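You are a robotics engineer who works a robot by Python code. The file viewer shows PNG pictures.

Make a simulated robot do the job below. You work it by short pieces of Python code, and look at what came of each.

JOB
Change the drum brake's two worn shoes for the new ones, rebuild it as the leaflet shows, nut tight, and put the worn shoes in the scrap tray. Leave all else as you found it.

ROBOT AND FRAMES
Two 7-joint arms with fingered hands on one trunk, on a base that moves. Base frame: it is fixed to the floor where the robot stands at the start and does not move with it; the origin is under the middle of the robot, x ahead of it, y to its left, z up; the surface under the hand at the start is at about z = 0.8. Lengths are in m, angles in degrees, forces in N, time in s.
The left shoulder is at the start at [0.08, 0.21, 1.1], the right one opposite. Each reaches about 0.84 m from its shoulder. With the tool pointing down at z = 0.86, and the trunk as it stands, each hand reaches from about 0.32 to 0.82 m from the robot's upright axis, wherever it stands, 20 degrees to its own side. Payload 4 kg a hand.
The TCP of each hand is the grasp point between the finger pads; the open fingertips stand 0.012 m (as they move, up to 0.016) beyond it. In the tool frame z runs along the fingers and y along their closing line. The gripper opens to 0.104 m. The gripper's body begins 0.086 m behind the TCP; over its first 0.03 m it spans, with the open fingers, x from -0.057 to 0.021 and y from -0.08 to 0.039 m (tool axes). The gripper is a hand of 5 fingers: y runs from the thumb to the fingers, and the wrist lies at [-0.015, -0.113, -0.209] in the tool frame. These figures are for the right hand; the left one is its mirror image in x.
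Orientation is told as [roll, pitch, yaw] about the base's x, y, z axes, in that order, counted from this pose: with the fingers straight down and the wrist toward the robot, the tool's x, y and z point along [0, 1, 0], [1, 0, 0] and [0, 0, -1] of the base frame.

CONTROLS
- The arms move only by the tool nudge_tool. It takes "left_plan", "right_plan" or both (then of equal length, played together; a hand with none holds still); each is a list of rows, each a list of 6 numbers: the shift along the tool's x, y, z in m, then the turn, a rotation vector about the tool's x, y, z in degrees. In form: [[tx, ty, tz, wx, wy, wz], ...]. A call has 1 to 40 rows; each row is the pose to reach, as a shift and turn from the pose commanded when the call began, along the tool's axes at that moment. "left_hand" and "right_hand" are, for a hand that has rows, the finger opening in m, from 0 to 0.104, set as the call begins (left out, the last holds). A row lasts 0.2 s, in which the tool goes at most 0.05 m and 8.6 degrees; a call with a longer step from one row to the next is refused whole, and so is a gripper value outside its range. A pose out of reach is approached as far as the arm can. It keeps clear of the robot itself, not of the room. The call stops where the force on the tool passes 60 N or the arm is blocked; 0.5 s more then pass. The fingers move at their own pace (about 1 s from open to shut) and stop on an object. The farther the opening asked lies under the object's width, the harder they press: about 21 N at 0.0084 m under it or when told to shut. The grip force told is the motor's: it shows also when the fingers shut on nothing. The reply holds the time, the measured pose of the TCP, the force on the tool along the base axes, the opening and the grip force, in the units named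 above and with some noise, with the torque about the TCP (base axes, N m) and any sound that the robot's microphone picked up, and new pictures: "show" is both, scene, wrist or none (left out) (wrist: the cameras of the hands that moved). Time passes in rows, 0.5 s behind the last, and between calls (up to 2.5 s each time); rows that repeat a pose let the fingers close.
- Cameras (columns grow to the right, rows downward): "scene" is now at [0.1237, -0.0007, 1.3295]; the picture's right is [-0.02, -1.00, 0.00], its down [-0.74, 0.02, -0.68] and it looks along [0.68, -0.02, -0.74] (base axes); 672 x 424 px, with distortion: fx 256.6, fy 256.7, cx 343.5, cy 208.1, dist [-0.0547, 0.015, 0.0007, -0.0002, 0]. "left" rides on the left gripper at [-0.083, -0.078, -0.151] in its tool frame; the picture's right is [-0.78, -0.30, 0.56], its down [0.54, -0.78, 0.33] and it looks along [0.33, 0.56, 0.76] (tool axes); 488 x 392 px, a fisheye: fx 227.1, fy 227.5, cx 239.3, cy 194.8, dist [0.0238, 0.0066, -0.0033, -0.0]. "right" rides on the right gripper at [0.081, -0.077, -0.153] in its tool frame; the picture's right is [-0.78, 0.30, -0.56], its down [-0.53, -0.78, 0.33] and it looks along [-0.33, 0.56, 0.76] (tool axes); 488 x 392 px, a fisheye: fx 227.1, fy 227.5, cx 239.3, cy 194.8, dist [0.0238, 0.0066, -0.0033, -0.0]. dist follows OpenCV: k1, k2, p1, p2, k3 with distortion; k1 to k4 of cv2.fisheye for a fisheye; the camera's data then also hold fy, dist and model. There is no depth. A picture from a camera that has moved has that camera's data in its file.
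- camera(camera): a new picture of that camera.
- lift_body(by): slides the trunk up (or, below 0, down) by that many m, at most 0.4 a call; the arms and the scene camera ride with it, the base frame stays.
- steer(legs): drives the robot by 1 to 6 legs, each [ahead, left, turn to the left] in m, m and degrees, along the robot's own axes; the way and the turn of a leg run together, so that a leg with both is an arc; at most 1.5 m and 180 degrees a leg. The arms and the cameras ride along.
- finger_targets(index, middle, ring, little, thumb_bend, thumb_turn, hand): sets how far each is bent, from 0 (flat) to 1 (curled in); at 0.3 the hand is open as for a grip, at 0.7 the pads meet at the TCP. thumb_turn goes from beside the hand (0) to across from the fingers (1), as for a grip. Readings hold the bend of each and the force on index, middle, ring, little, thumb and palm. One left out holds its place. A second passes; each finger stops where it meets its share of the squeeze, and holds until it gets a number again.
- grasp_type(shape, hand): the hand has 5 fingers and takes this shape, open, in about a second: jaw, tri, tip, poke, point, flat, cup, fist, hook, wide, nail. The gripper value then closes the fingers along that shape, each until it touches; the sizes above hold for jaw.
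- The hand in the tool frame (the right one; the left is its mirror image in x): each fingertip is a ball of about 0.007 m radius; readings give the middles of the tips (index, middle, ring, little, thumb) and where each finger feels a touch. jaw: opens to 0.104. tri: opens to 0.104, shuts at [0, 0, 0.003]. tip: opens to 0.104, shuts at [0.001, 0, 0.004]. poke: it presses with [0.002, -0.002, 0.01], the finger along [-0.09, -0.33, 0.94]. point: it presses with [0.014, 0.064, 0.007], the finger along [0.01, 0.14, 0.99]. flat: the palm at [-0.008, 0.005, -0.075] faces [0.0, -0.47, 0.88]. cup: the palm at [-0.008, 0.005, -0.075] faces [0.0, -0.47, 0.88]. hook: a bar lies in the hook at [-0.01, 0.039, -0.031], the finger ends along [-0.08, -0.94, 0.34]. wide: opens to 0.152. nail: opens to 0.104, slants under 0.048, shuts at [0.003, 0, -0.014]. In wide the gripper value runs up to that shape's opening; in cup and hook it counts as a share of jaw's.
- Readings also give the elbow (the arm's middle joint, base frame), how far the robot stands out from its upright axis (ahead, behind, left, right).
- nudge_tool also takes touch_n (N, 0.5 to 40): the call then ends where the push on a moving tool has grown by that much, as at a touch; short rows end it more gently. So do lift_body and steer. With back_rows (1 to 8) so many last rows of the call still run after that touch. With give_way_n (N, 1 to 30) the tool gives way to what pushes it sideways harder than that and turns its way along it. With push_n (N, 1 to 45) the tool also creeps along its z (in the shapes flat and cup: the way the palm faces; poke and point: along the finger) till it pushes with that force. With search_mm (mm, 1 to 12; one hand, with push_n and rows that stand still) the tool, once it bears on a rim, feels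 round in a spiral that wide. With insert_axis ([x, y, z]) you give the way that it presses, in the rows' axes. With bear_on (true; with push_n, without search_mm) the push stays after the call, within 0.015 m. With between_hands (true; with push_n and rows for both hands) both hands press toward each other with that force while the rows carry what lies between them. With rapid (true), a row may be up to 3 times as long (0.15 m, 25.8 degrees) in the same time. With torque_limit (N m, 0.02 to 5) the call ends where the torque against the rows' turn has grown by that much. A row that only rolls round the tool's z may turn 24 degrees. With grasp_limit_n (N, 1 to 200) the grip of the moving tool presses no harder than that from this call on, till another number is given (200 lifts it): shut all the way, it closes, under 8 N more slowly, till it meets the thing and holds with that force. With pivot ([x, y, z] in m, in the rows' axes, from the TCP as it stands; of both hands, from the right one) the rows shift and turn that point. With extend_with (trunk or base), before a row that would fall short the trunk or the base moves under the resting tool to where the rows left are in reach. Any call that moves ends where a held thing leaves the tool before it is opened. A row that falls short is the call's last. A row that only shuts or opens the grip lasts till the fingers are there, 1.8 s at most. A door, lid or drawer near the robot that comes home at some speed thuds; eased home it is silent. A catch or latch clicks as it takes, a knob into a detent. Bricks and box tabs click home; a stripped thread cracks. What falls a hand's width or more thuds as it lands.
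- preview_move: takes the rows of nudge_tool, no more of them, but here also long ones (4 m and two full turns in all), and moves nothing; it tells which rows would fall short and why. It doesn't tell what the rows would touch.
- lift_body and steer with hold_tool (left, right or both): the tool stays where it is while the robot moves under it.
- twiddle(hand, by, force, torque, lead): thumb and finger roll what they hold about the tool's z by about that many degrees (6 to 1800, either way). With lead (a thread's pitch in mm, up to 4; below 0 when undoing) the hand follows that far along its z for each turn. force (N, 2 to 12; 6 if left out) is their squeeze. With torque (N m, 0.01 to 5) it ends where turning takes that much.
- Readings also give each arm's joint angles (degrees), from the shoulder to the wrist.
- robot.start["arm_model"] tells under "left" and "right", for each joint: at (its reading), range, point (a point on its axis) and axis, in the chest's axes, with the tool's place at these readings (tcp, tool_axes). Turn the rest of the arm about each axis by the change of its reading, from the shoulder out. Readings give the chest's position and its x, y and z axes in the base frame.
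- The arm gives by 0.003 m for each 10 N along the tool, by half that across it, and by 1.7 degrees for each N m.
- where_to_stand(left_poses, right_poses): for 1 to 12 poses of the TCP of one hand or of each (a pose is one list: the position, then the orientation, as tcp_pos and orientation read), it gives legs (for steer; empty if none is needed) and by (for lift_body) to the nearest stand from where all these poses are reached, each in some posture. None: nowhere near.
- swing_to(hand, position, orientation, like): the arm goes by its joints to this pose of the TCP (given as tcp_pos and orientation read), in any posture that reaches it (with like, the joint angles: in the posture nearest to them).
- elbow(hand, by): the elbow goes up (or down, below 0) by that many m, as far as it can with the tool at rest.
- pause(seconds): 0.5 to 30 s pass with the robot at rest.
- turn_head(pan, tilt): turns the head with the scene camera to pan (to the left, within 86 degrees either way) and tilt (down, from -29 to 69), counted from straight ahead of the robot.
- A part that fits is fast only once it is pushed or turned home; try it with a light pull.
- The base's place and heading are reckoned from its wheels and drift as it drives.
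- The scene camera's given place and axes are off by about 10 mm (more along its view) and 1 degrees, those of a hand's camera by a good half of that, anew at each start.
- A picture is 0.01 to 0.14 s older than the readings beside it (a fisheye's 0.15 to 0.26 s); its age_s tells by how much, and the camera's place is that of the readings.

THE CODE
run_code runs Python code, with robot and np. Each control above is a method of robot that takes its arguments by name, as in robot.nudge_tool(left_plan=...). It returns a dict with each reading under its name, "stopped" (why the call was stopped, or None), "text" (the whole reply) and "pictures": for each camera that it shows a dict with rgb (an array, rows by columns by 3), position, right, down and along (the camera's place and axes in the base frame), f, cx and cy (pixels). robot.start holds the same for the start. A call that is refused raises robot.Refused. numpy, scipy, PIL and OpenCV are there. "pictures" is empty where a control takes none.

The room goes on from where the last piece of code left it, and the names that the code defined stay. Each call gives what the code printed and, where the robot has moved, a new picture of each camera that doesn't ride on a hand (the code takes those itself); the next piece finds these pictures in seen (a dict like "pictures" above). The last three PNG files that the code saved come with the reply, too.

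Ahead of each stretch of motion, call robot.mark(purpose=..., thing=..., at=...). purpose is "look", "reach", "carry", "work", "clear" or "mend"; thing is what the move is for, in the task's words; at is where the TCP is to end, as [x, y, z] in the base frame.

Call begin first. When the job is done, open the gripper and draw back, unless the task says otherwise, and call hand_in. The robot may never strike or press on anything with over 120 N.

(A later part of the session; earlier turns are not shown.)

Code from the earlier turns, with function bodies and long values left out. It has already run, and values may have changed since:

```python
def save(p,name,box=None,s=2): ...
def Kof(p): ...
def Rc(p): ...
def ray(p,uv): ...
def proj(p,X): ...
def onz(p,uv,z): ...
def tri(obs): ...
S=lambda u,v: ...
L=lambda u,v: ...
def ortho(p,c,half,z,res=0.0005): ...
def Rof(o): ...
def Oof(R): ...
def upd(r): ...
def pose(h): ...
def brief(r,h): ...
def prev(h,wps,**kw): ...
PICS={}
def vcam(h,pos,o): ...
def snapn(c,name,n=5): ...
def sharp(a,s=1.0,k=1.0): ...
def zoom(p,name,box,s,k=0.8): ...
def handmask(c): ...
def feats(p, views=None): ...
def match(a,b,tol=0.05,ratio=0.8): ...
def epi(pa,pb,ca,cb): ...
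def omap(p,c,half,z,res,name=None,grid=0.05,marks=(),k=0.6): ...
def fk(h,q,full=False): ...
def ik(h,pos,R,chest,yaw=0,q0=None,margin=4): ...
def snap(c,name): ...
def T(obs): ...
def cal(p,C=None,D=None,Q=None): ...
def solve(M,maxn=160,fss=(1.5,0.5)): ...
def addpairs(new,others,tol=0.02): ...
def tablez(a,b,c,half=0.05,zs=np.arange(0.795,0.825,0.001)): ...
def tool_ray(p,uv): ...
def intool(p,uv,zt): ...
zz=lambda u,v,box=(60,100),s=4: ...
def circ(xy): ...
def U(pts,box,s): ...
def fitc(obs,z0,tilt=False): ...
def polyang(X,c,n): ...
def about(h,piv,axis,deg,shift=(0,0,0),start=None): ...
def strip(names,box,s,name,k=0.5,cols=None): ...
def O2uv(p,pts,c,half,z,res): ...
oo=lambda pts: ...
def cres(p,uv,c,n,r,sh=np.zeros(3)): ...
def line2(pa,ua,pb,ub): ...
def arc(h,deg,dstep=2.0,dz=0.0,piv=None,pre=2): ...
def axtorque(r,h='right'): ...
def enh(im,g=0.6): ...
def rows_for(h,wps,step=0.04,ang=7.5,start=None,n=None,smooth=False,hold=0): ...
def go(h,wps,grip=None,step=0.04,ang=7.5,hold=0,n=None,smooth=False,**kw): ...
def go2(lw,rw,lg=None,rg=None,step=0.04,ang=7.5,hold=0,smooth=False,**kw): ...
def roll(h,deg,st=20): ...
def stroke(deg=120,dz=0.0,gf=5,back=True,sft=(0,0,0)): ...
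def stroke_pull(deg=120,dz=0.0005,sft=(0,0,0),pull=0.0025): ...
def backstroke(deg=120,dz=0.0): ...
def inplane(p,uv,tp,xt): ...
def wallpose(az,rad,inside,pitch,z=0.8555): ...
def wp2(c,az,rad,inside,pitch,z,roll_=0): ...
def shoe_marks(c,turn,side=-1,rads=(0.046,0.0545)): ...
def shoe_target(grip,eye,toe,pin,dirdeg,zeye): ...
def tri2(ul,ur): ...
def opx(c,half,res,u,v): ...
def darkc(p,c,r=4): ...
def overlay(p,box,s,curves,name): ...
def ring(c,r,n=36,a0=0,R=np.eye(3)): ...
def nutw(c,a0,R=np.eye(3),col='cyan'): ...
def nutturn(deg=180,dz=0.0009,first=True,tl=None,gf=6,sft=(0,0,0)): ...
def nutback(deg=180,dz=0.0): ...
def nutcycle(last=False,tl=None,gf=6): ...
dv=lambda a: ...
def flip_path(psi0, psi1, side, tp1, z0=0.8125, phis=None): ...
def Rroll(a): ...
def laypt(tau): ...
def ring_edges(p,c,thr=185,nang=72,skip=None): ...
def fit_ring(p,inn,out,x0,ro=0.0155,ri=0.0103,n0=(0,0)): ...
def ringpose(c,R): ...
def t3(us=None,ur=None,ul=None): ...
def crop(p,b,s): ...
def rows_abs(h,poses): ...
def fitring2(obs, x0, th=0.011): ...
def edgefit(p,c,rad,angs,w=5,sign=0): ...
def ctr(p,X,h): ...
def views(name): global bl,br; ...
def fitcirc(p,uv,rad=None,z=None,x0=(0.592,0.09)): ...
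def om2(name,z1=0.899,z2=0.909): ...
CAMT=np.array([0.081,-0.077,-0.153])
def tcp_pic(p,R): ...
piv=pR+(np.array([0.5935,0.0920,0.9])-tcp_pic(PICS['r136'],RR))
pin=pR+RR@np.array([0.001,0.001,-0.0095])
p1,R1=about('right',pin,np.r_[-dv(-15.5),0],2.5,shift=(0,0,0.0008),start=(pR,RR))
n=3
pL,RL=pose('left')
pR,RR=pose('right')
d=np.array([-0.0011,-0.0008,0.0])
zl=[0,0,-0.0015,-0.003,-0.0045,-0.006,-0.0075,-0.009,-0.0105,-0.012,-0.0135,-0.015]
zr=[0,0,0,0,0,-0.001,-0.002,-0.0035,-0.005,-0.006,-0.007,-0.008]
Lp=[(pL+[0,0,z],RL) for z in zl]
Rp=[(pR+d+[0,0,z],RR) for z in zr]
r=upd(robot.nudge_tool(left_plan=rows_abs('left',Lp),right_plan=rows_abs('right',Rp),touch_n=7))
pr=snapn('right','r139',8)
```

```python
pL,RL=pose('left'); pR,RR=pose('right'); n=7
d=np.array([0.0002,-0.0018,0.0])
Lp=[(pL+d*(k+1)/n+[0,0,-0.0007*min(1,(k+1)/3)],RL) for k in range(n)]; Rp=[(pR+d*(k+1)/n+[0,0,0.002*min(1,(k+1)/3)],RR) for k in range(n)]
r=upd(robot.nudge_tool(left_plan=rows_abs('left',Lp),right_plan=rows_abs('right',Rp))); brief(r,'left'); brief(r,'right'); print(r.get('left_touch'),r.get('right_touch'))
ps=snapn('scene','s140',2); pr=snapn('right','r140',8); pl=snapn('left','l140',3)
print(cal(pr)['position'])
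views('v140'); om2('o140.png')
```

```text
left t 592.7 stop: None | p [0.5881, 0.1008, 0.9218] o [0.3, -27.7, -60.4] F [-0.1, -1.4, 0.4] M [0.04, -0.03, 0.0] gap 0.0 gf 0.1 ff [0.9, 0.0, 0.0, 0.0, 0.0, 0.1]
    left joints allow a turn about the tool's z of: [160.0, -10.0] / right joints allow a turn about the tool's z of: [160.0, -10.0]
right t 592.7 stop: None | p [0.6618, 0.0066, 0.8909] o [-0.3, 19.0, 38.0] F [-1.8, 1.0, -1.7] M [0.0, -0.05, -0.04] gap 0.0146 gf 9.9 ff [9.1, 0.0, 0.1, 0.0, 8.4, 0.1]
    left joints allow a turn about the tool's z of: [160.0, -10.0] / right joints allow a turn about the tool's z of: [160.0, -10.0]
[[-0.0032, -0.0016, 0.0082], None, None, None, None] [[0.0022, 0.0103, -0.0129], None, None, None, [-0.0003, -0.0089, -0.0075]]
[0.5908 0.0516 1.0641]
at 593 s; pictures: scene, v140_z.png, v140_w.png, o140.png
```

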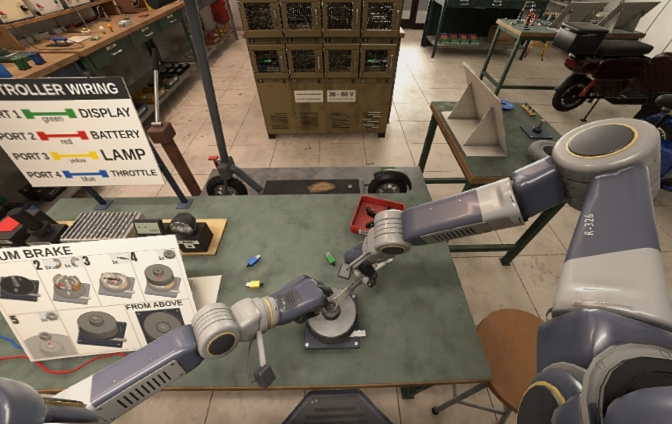

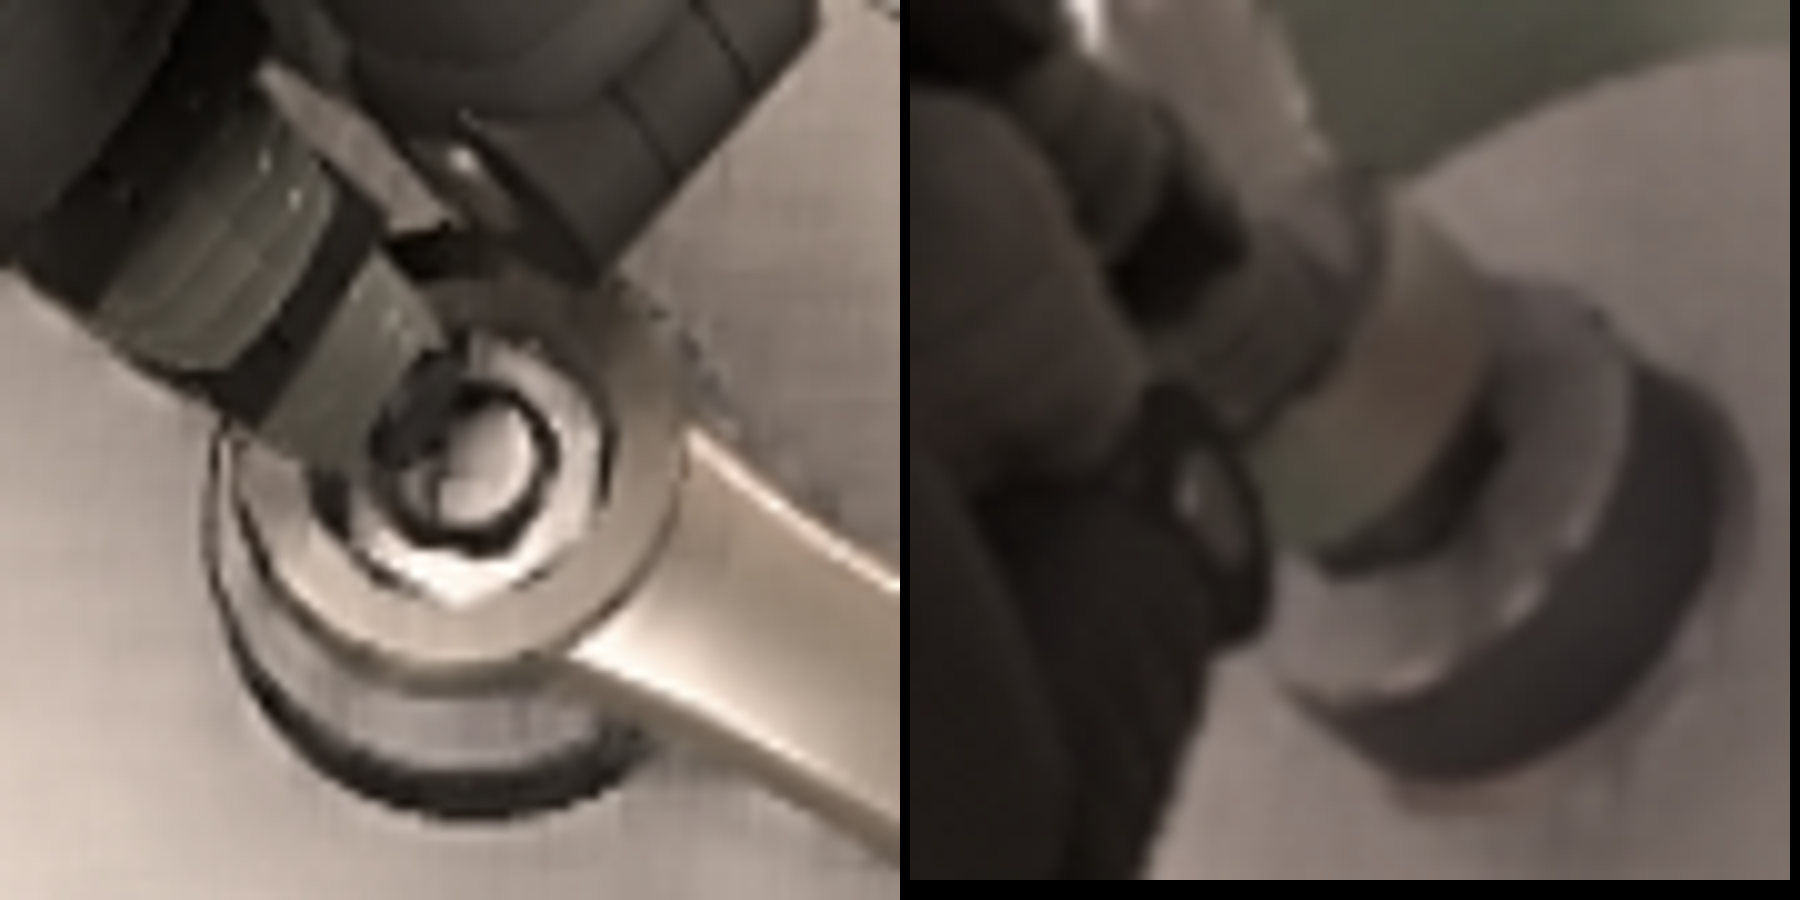

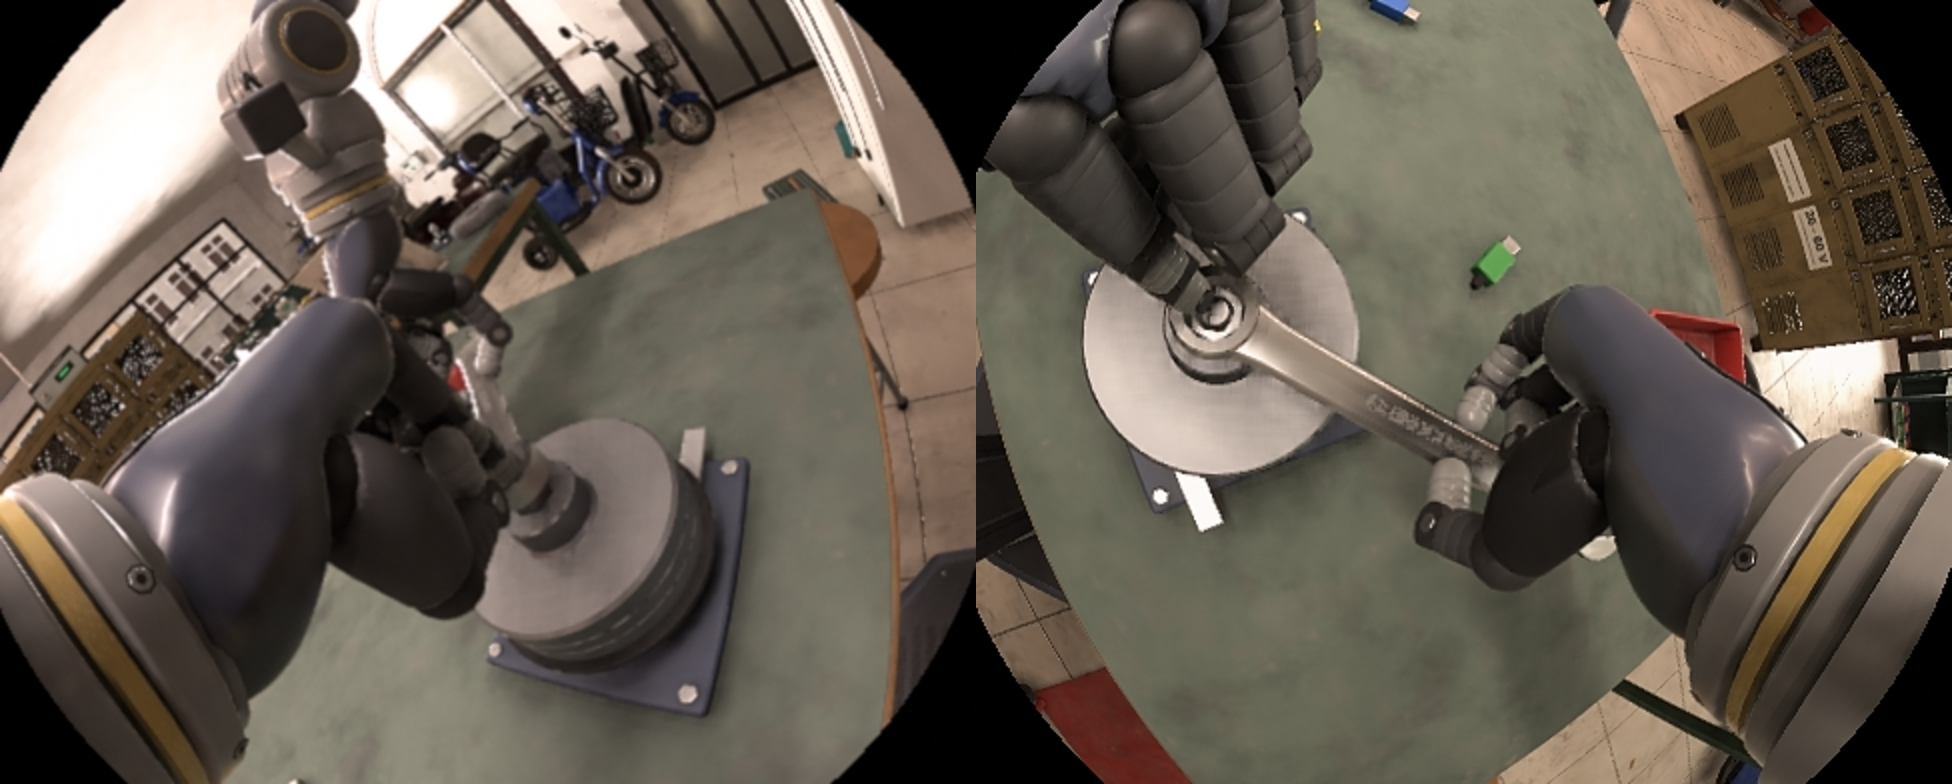

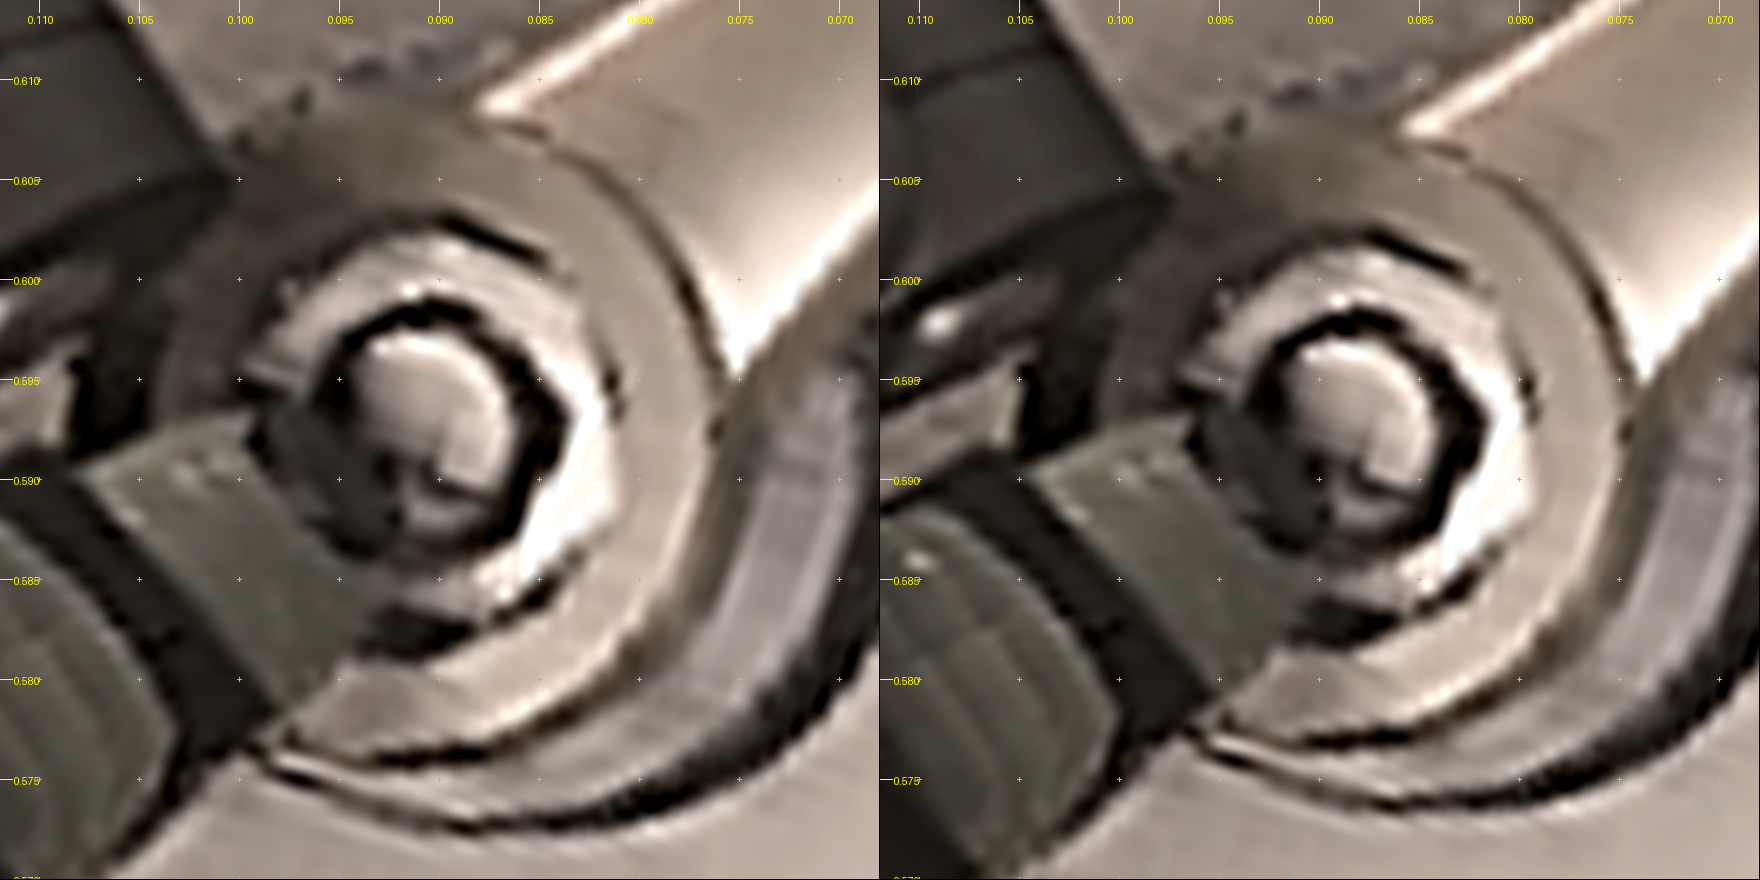

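```python
pL,RL=pose('left'); pR,RR=pose('right')
o=np.r_[dv(132)*0.0035,0]
Lp=[(pL+o*0.3+[0,0,0.0012],RL),(pL+o+[0,0,0.001],RL)]+[(pL+o+[0,0,z],RL) for z in (-0.0005,-0.002,-0.0035,-0.005,-0.0065,-0.008,-0.0095,-0.011,-0.0125)]
d=np.r_[dv(132)*0.0002,0]
Rp=[(pR,RR)]*2+[(pR+d+[0,0,z],RR) for z in (0,-0.0005,-0.0015,-0.003,-0.0045,-0.006,-0.007,-0.008,-0.0085)]
r=upd(robot.nudge_tool(left_plan=rows_abs('left',Lp),right_plan=rows_abs('right',Rp),touch_n=8)); brief(r,'left'); brief(r,'right'); print(r.get('left_touch'),r.get('right_touch'))
ps=snapn('scene','s141',2); pr=snapn('right','r141',8); pl=snapn('left','l141',3)
print(cal(pr)['position'])
views('v141'); om2('o141.png')
```

```text
left t 595.0 stop: stopped in row 9 (left hand): the force on the tool changed by as much as was asked; the commanded pose now lies on the row's line, as far along as the tool got | p [0.5856, 0.1013, 0.9174] o [0.1, -28.2, -60.3] F [-0.4, -0.7, 1.0] M [0.0, 0.01, -0.01] gap 0.0 gf 0.0 ff [2.2, 0.0, 0.0, 0.0, 0.0, 0.1]
    left joints allow a turn about the tool's z of: [160.0, -10.0] / right joints allow a turn about the tool's z of: [150.0, -10.0] / stopped in row 9 (left hand): the force on the tool changed by as much as was asked; the commanded pose now lies on the row's line, as far along as the tool got
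right t 595.0 stop: stopped in row 9 (left hand): the force on the tool changed by as much as was asked; the commanded pose now lies on the row's line, as far along as the tool got | p [0.6608, 0.007, 0.8871] o [-0.3, 19.0, 38.0] F [0.3, 0.6, -0.9] M [0.0, 0.01, 0.02] gap 0.0076 gf 10.0 ff [5.4, 0.1, 0.0, 0.0, 3.6, 0.1]
    left joints allow a turn about the tool's z of: [160.0, -10.0] / right joints allow a turn about the tool's z of: [150.0, -10.0] / stopped in row 9 (left hand): the force on the tool changed by as much as was asked; the commanded pose now lies on the row's line, as far along as the tool got
[[-0.0009, -0.0018, 0.008], None, None, None, None] [[-0.0007, 0.005, -0.0089], None, None, None, [0.004, 0.0004, -0.0118]]
[0.5884 0.0511 1.0596]
at 595 s; pictures: scene, v141_z.png, v141_w.png, o141.png
```

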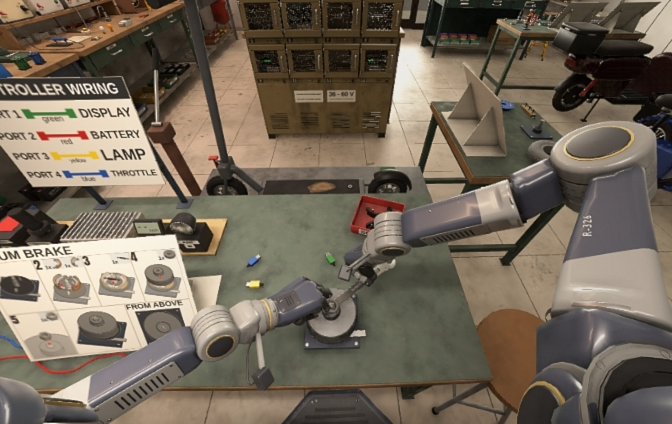

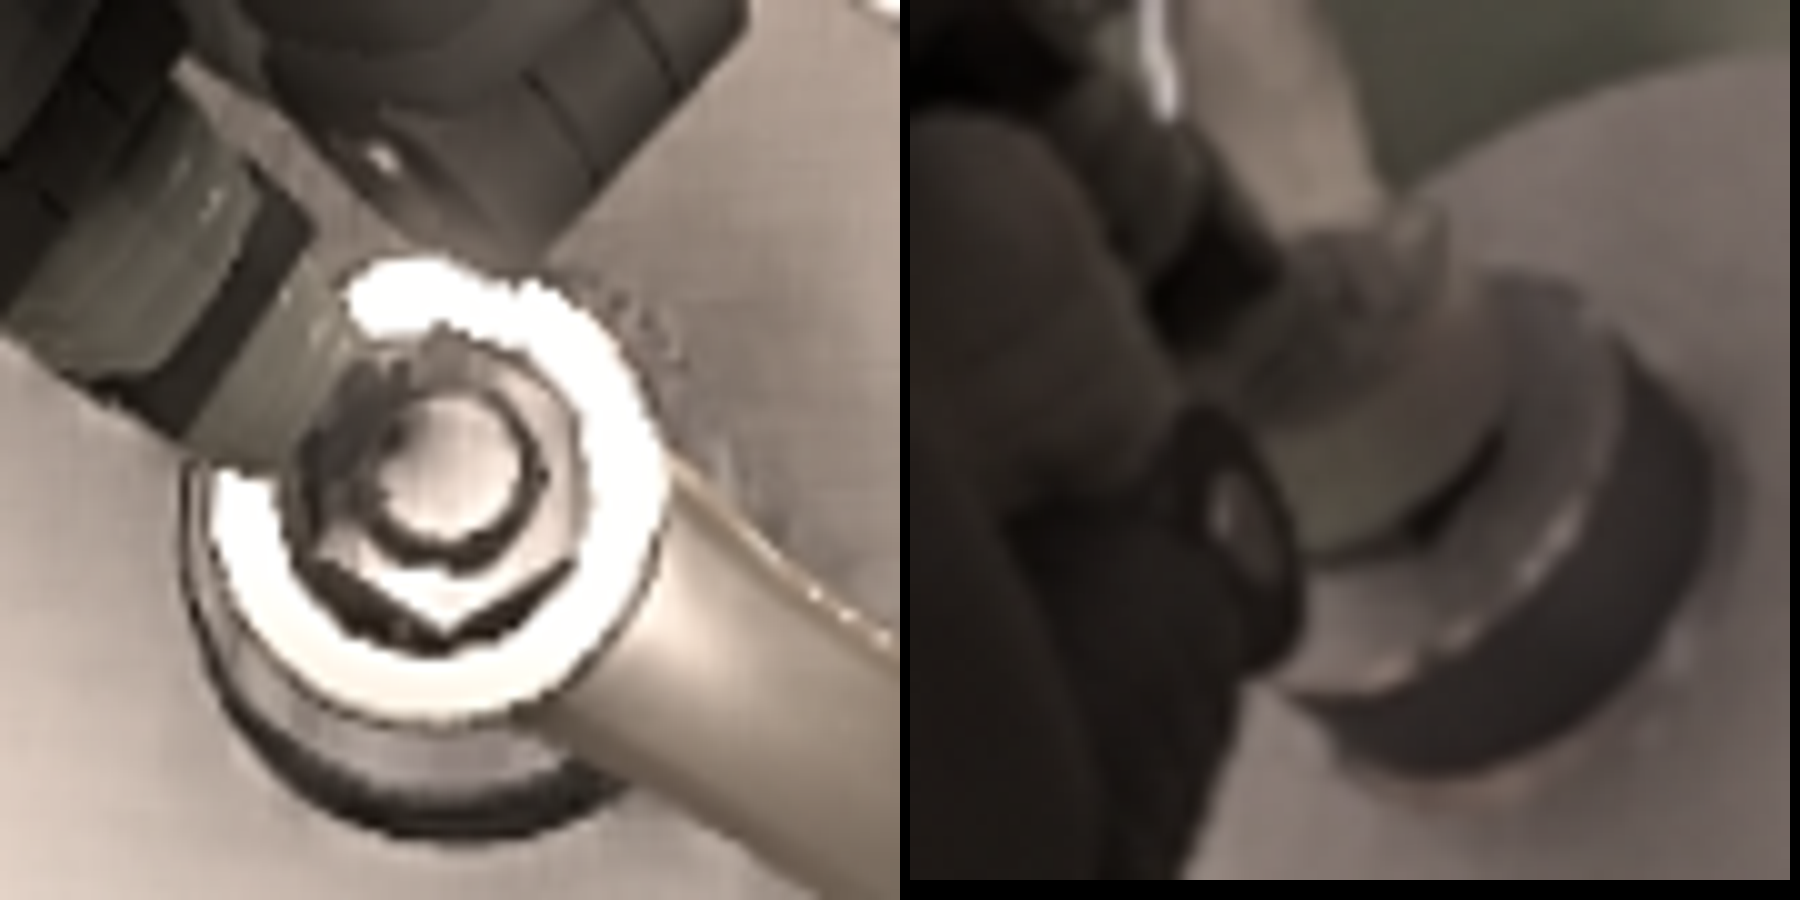

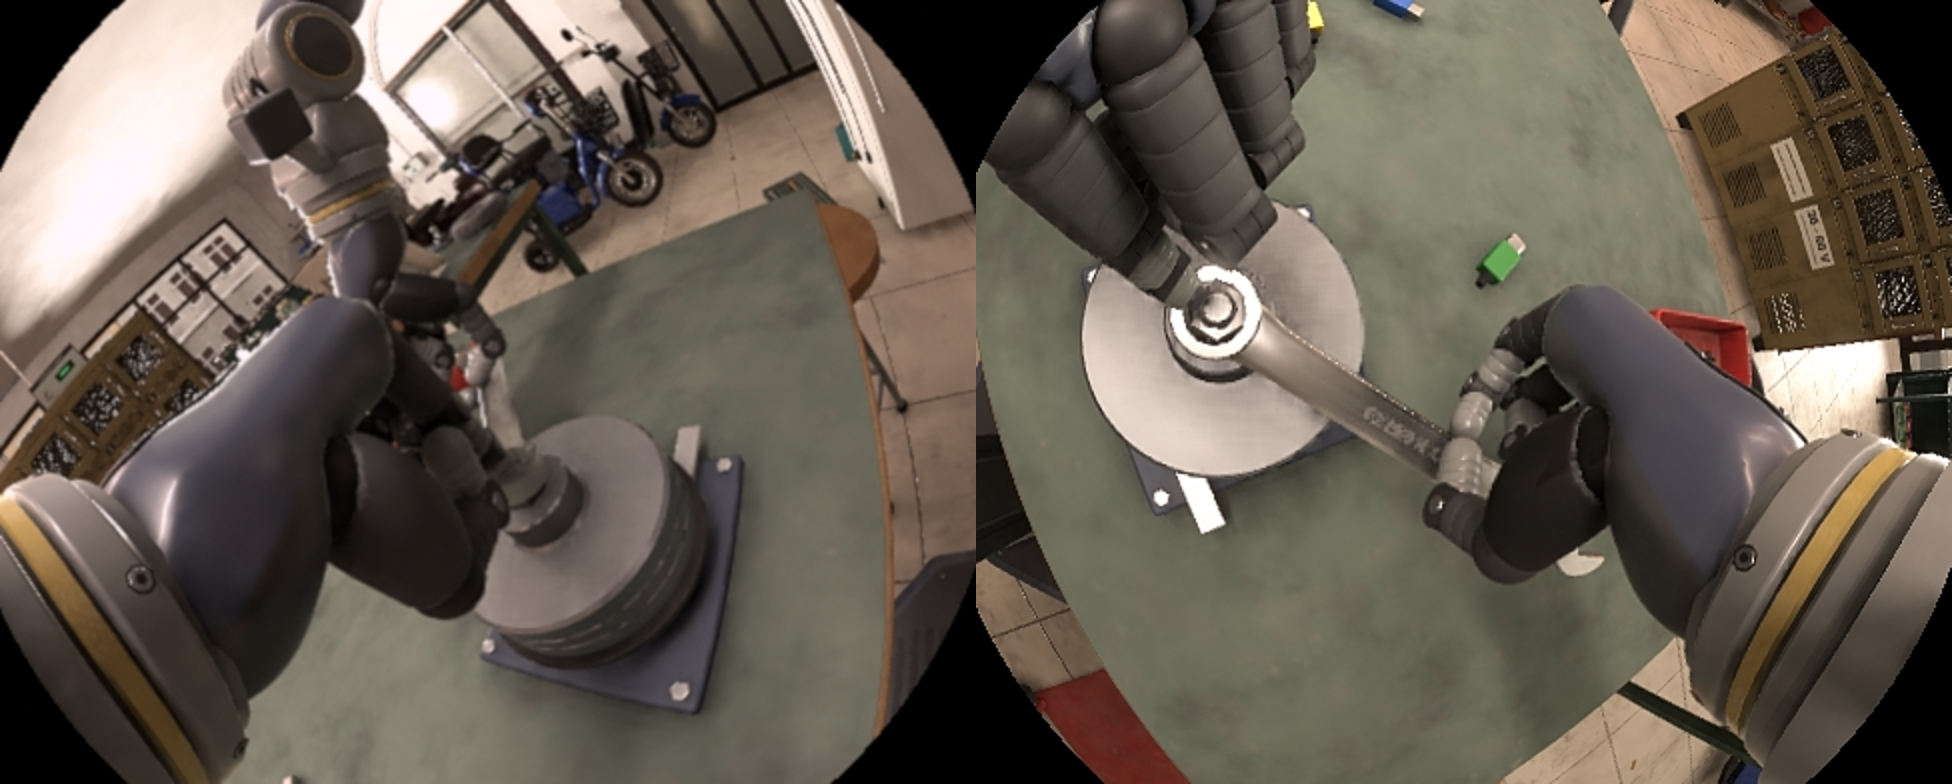

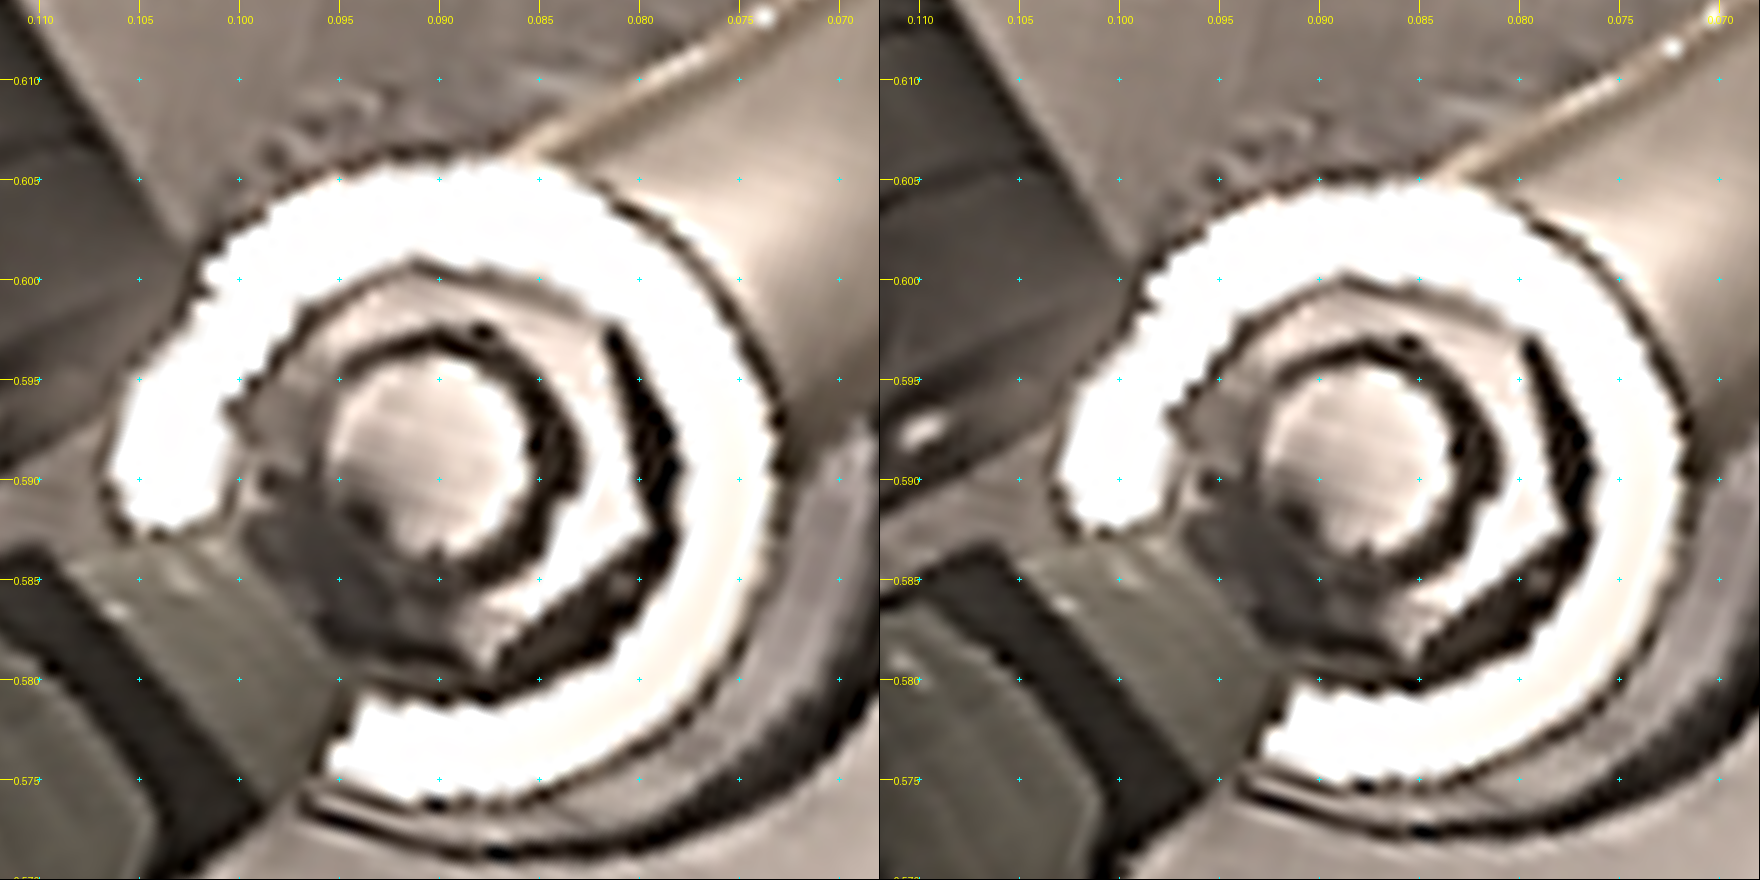

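```python
robot.mark(purpose='work',thing='spanner ring onto the nut',at=[0.584,0.103,0.911])
pL,RL=pose('left'); o=np.r_[dv(132)*0.0022,0]
Lp=[(pL+o*min(1,(k+1)/3),RL) for k in range(6)]
r=upd(robot.nudge_tool(left_plan=rows_abs('left',Lp),push_n=12,bear_on=True)); brief(r,'left'); brief(r,'right'); print(r.get('left_touch'),r.get('right_touch'))
ps=snapn('scene','s142',2); pr=snapn('right','r142',5); pl=snapn('left','l142',3)
views('v142')
```

```text
left t 596.1 stop: stopped in row 3 (right hand): the held thing left the tool; the commanded pose is now the measured one | p [0.5839, 0.101, 0.9198] o [-0.2, -28.7, -60.3] F [-1.0, -3.7, 5.4] M [0.0, -0.01, 0.0] gap 0.0 gf 0.0 ff [6.1, 0.1, 0.0, 0.0, 0.0, 0.0]
    left joints allow a turn about the tool's z of: [160.0, -10.0] / stopped in row 3 (right hand): the held thing left the tool; the commanded pose is now the measured one
right t 596.1 stop: stopped in row 3 (right hand): the held thing left the tool; the commanded pose is now the measured one | p [0.6602, 0.0044, 0.888] o [-0.2, 19.0, 37.9] F [-0.4, -0.1, 1.0] M [-0.03, 0.01, 0.0] gap 0.0006 gf 6.6 ff [0.1, 0.1, 0.0, 0.1, 0.0, 0.0]
    left joints allow a turn about the tool's z of: [160.0, -10.0] / stopped in row 3 (right hand): the held thing left the tool; the commanded pose is now the measured one
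[[-0.0005, 0.0023, 0.0069], None, None, None, None] None
at 596 s; pictures: scene, v142_z.png, v142_w.png
```

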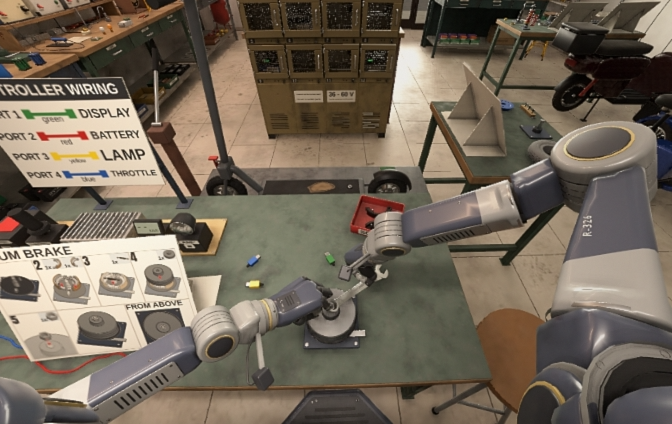

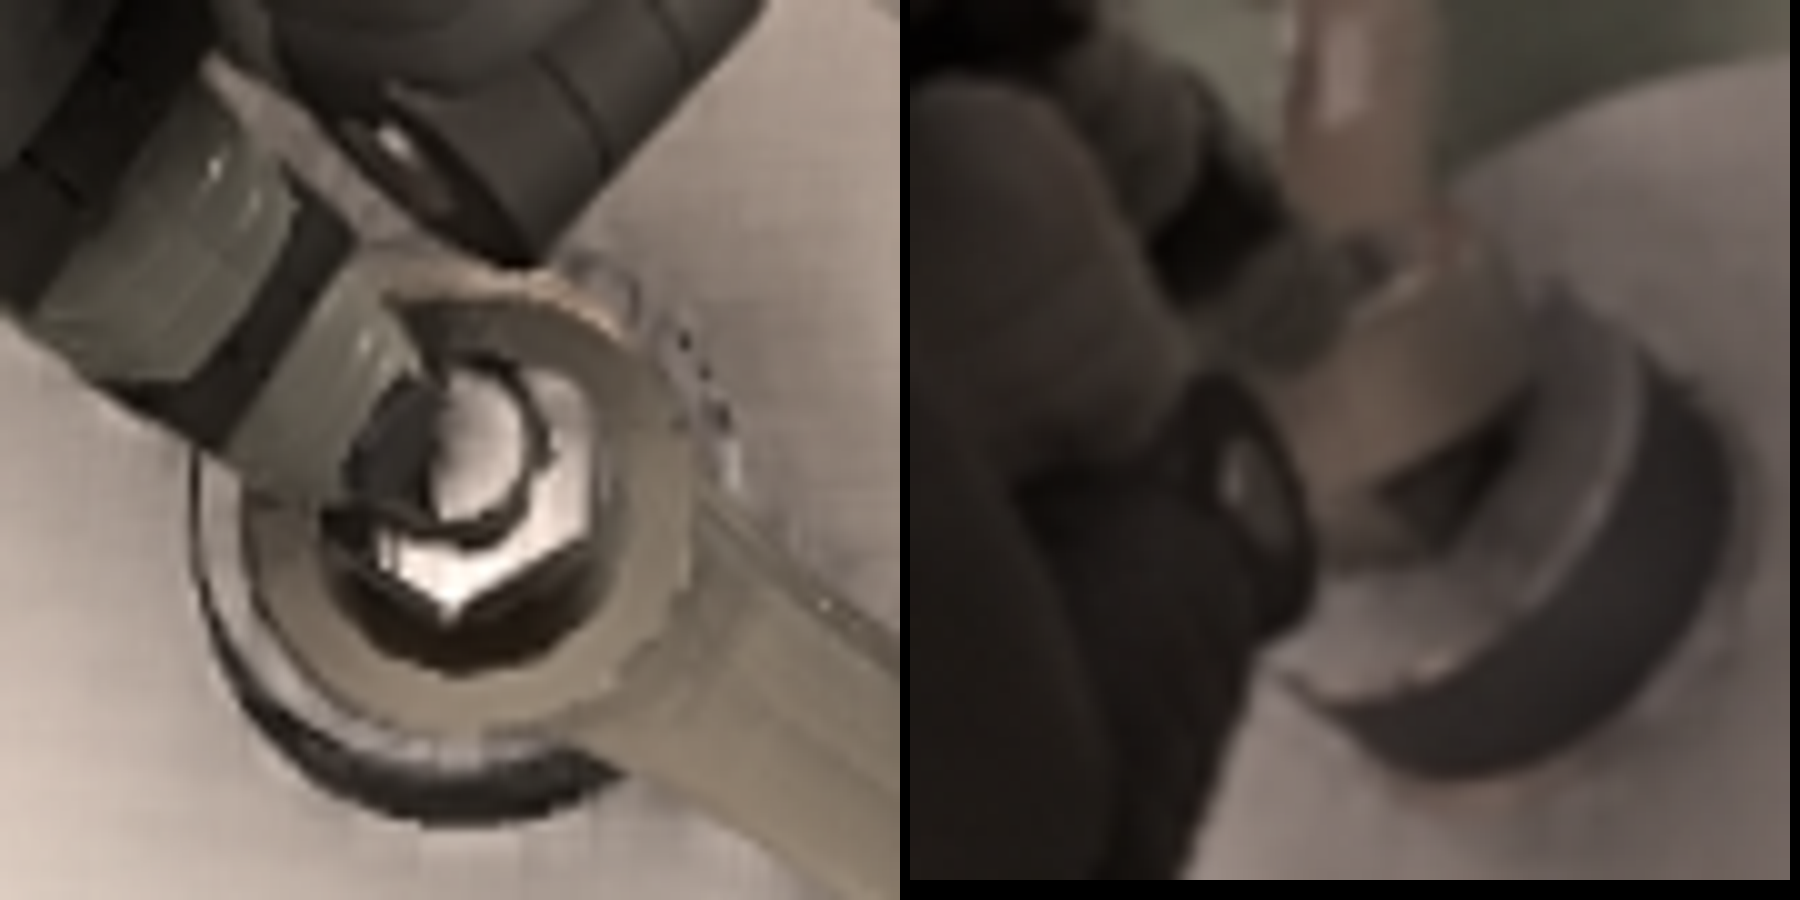

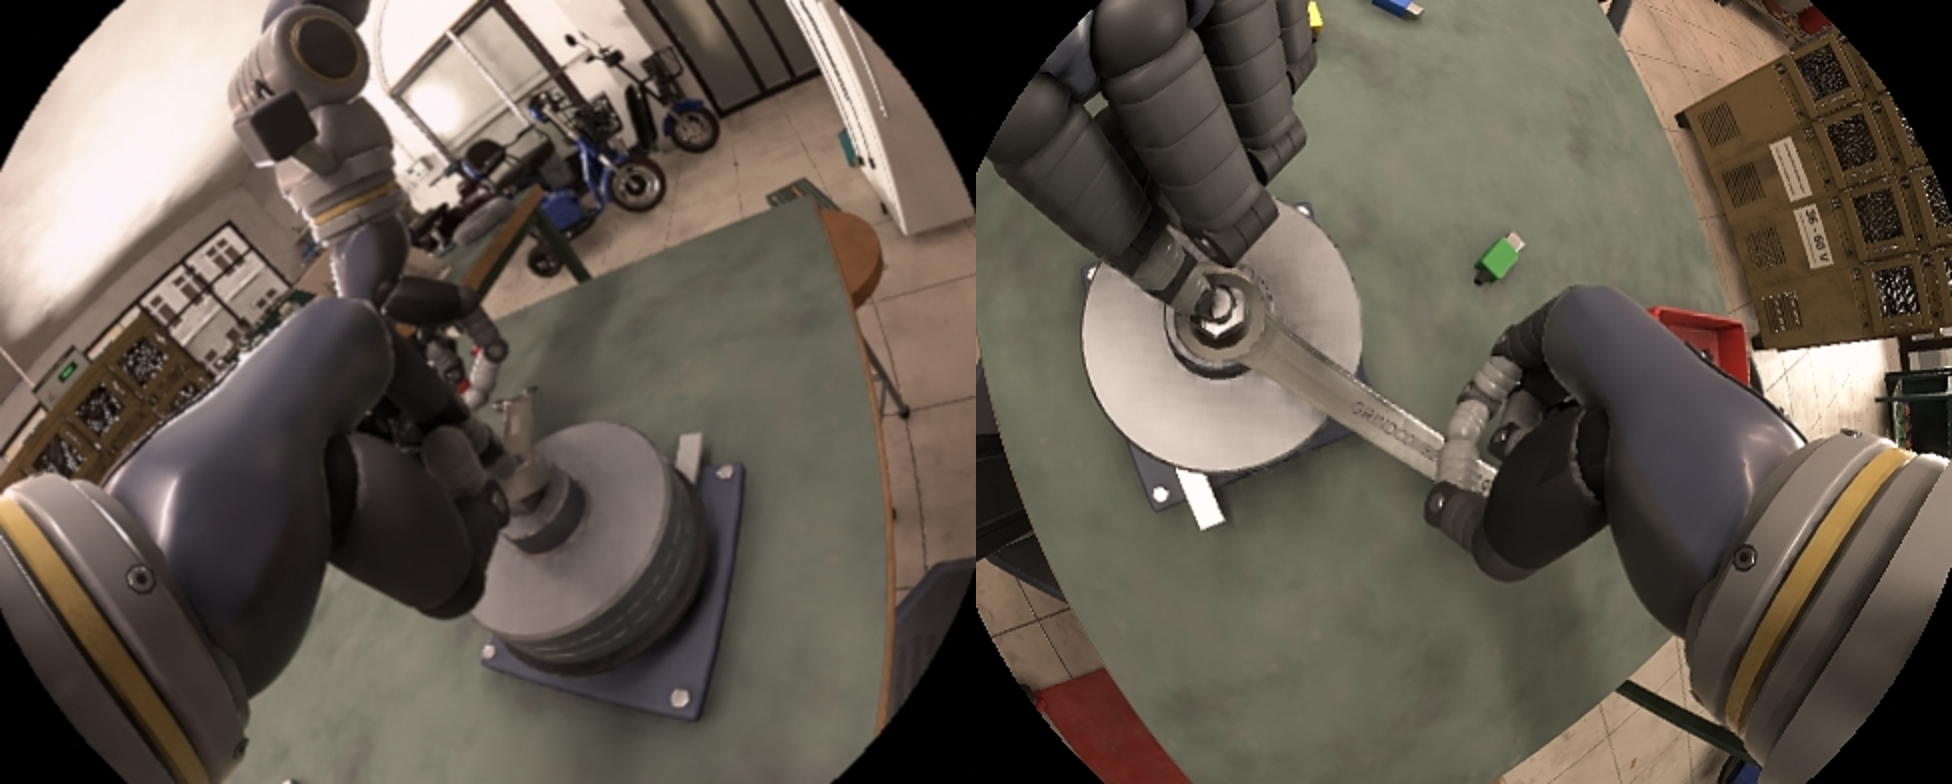

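```python
ps=snapn('scene','s143',4); pr=snapn('right','r143',4); pl=snapn('left','l143',4)
zoom(ps,'s143z.png',(310,245,410,335),10); zoom(pl,'l143z.png',(215,165,305,285),8); zoom(pr,'r143z.png',(80,120,330,320),5)
```

```text
at 596 s; pictures: s143z.png, l143z.png, r143z.png
```

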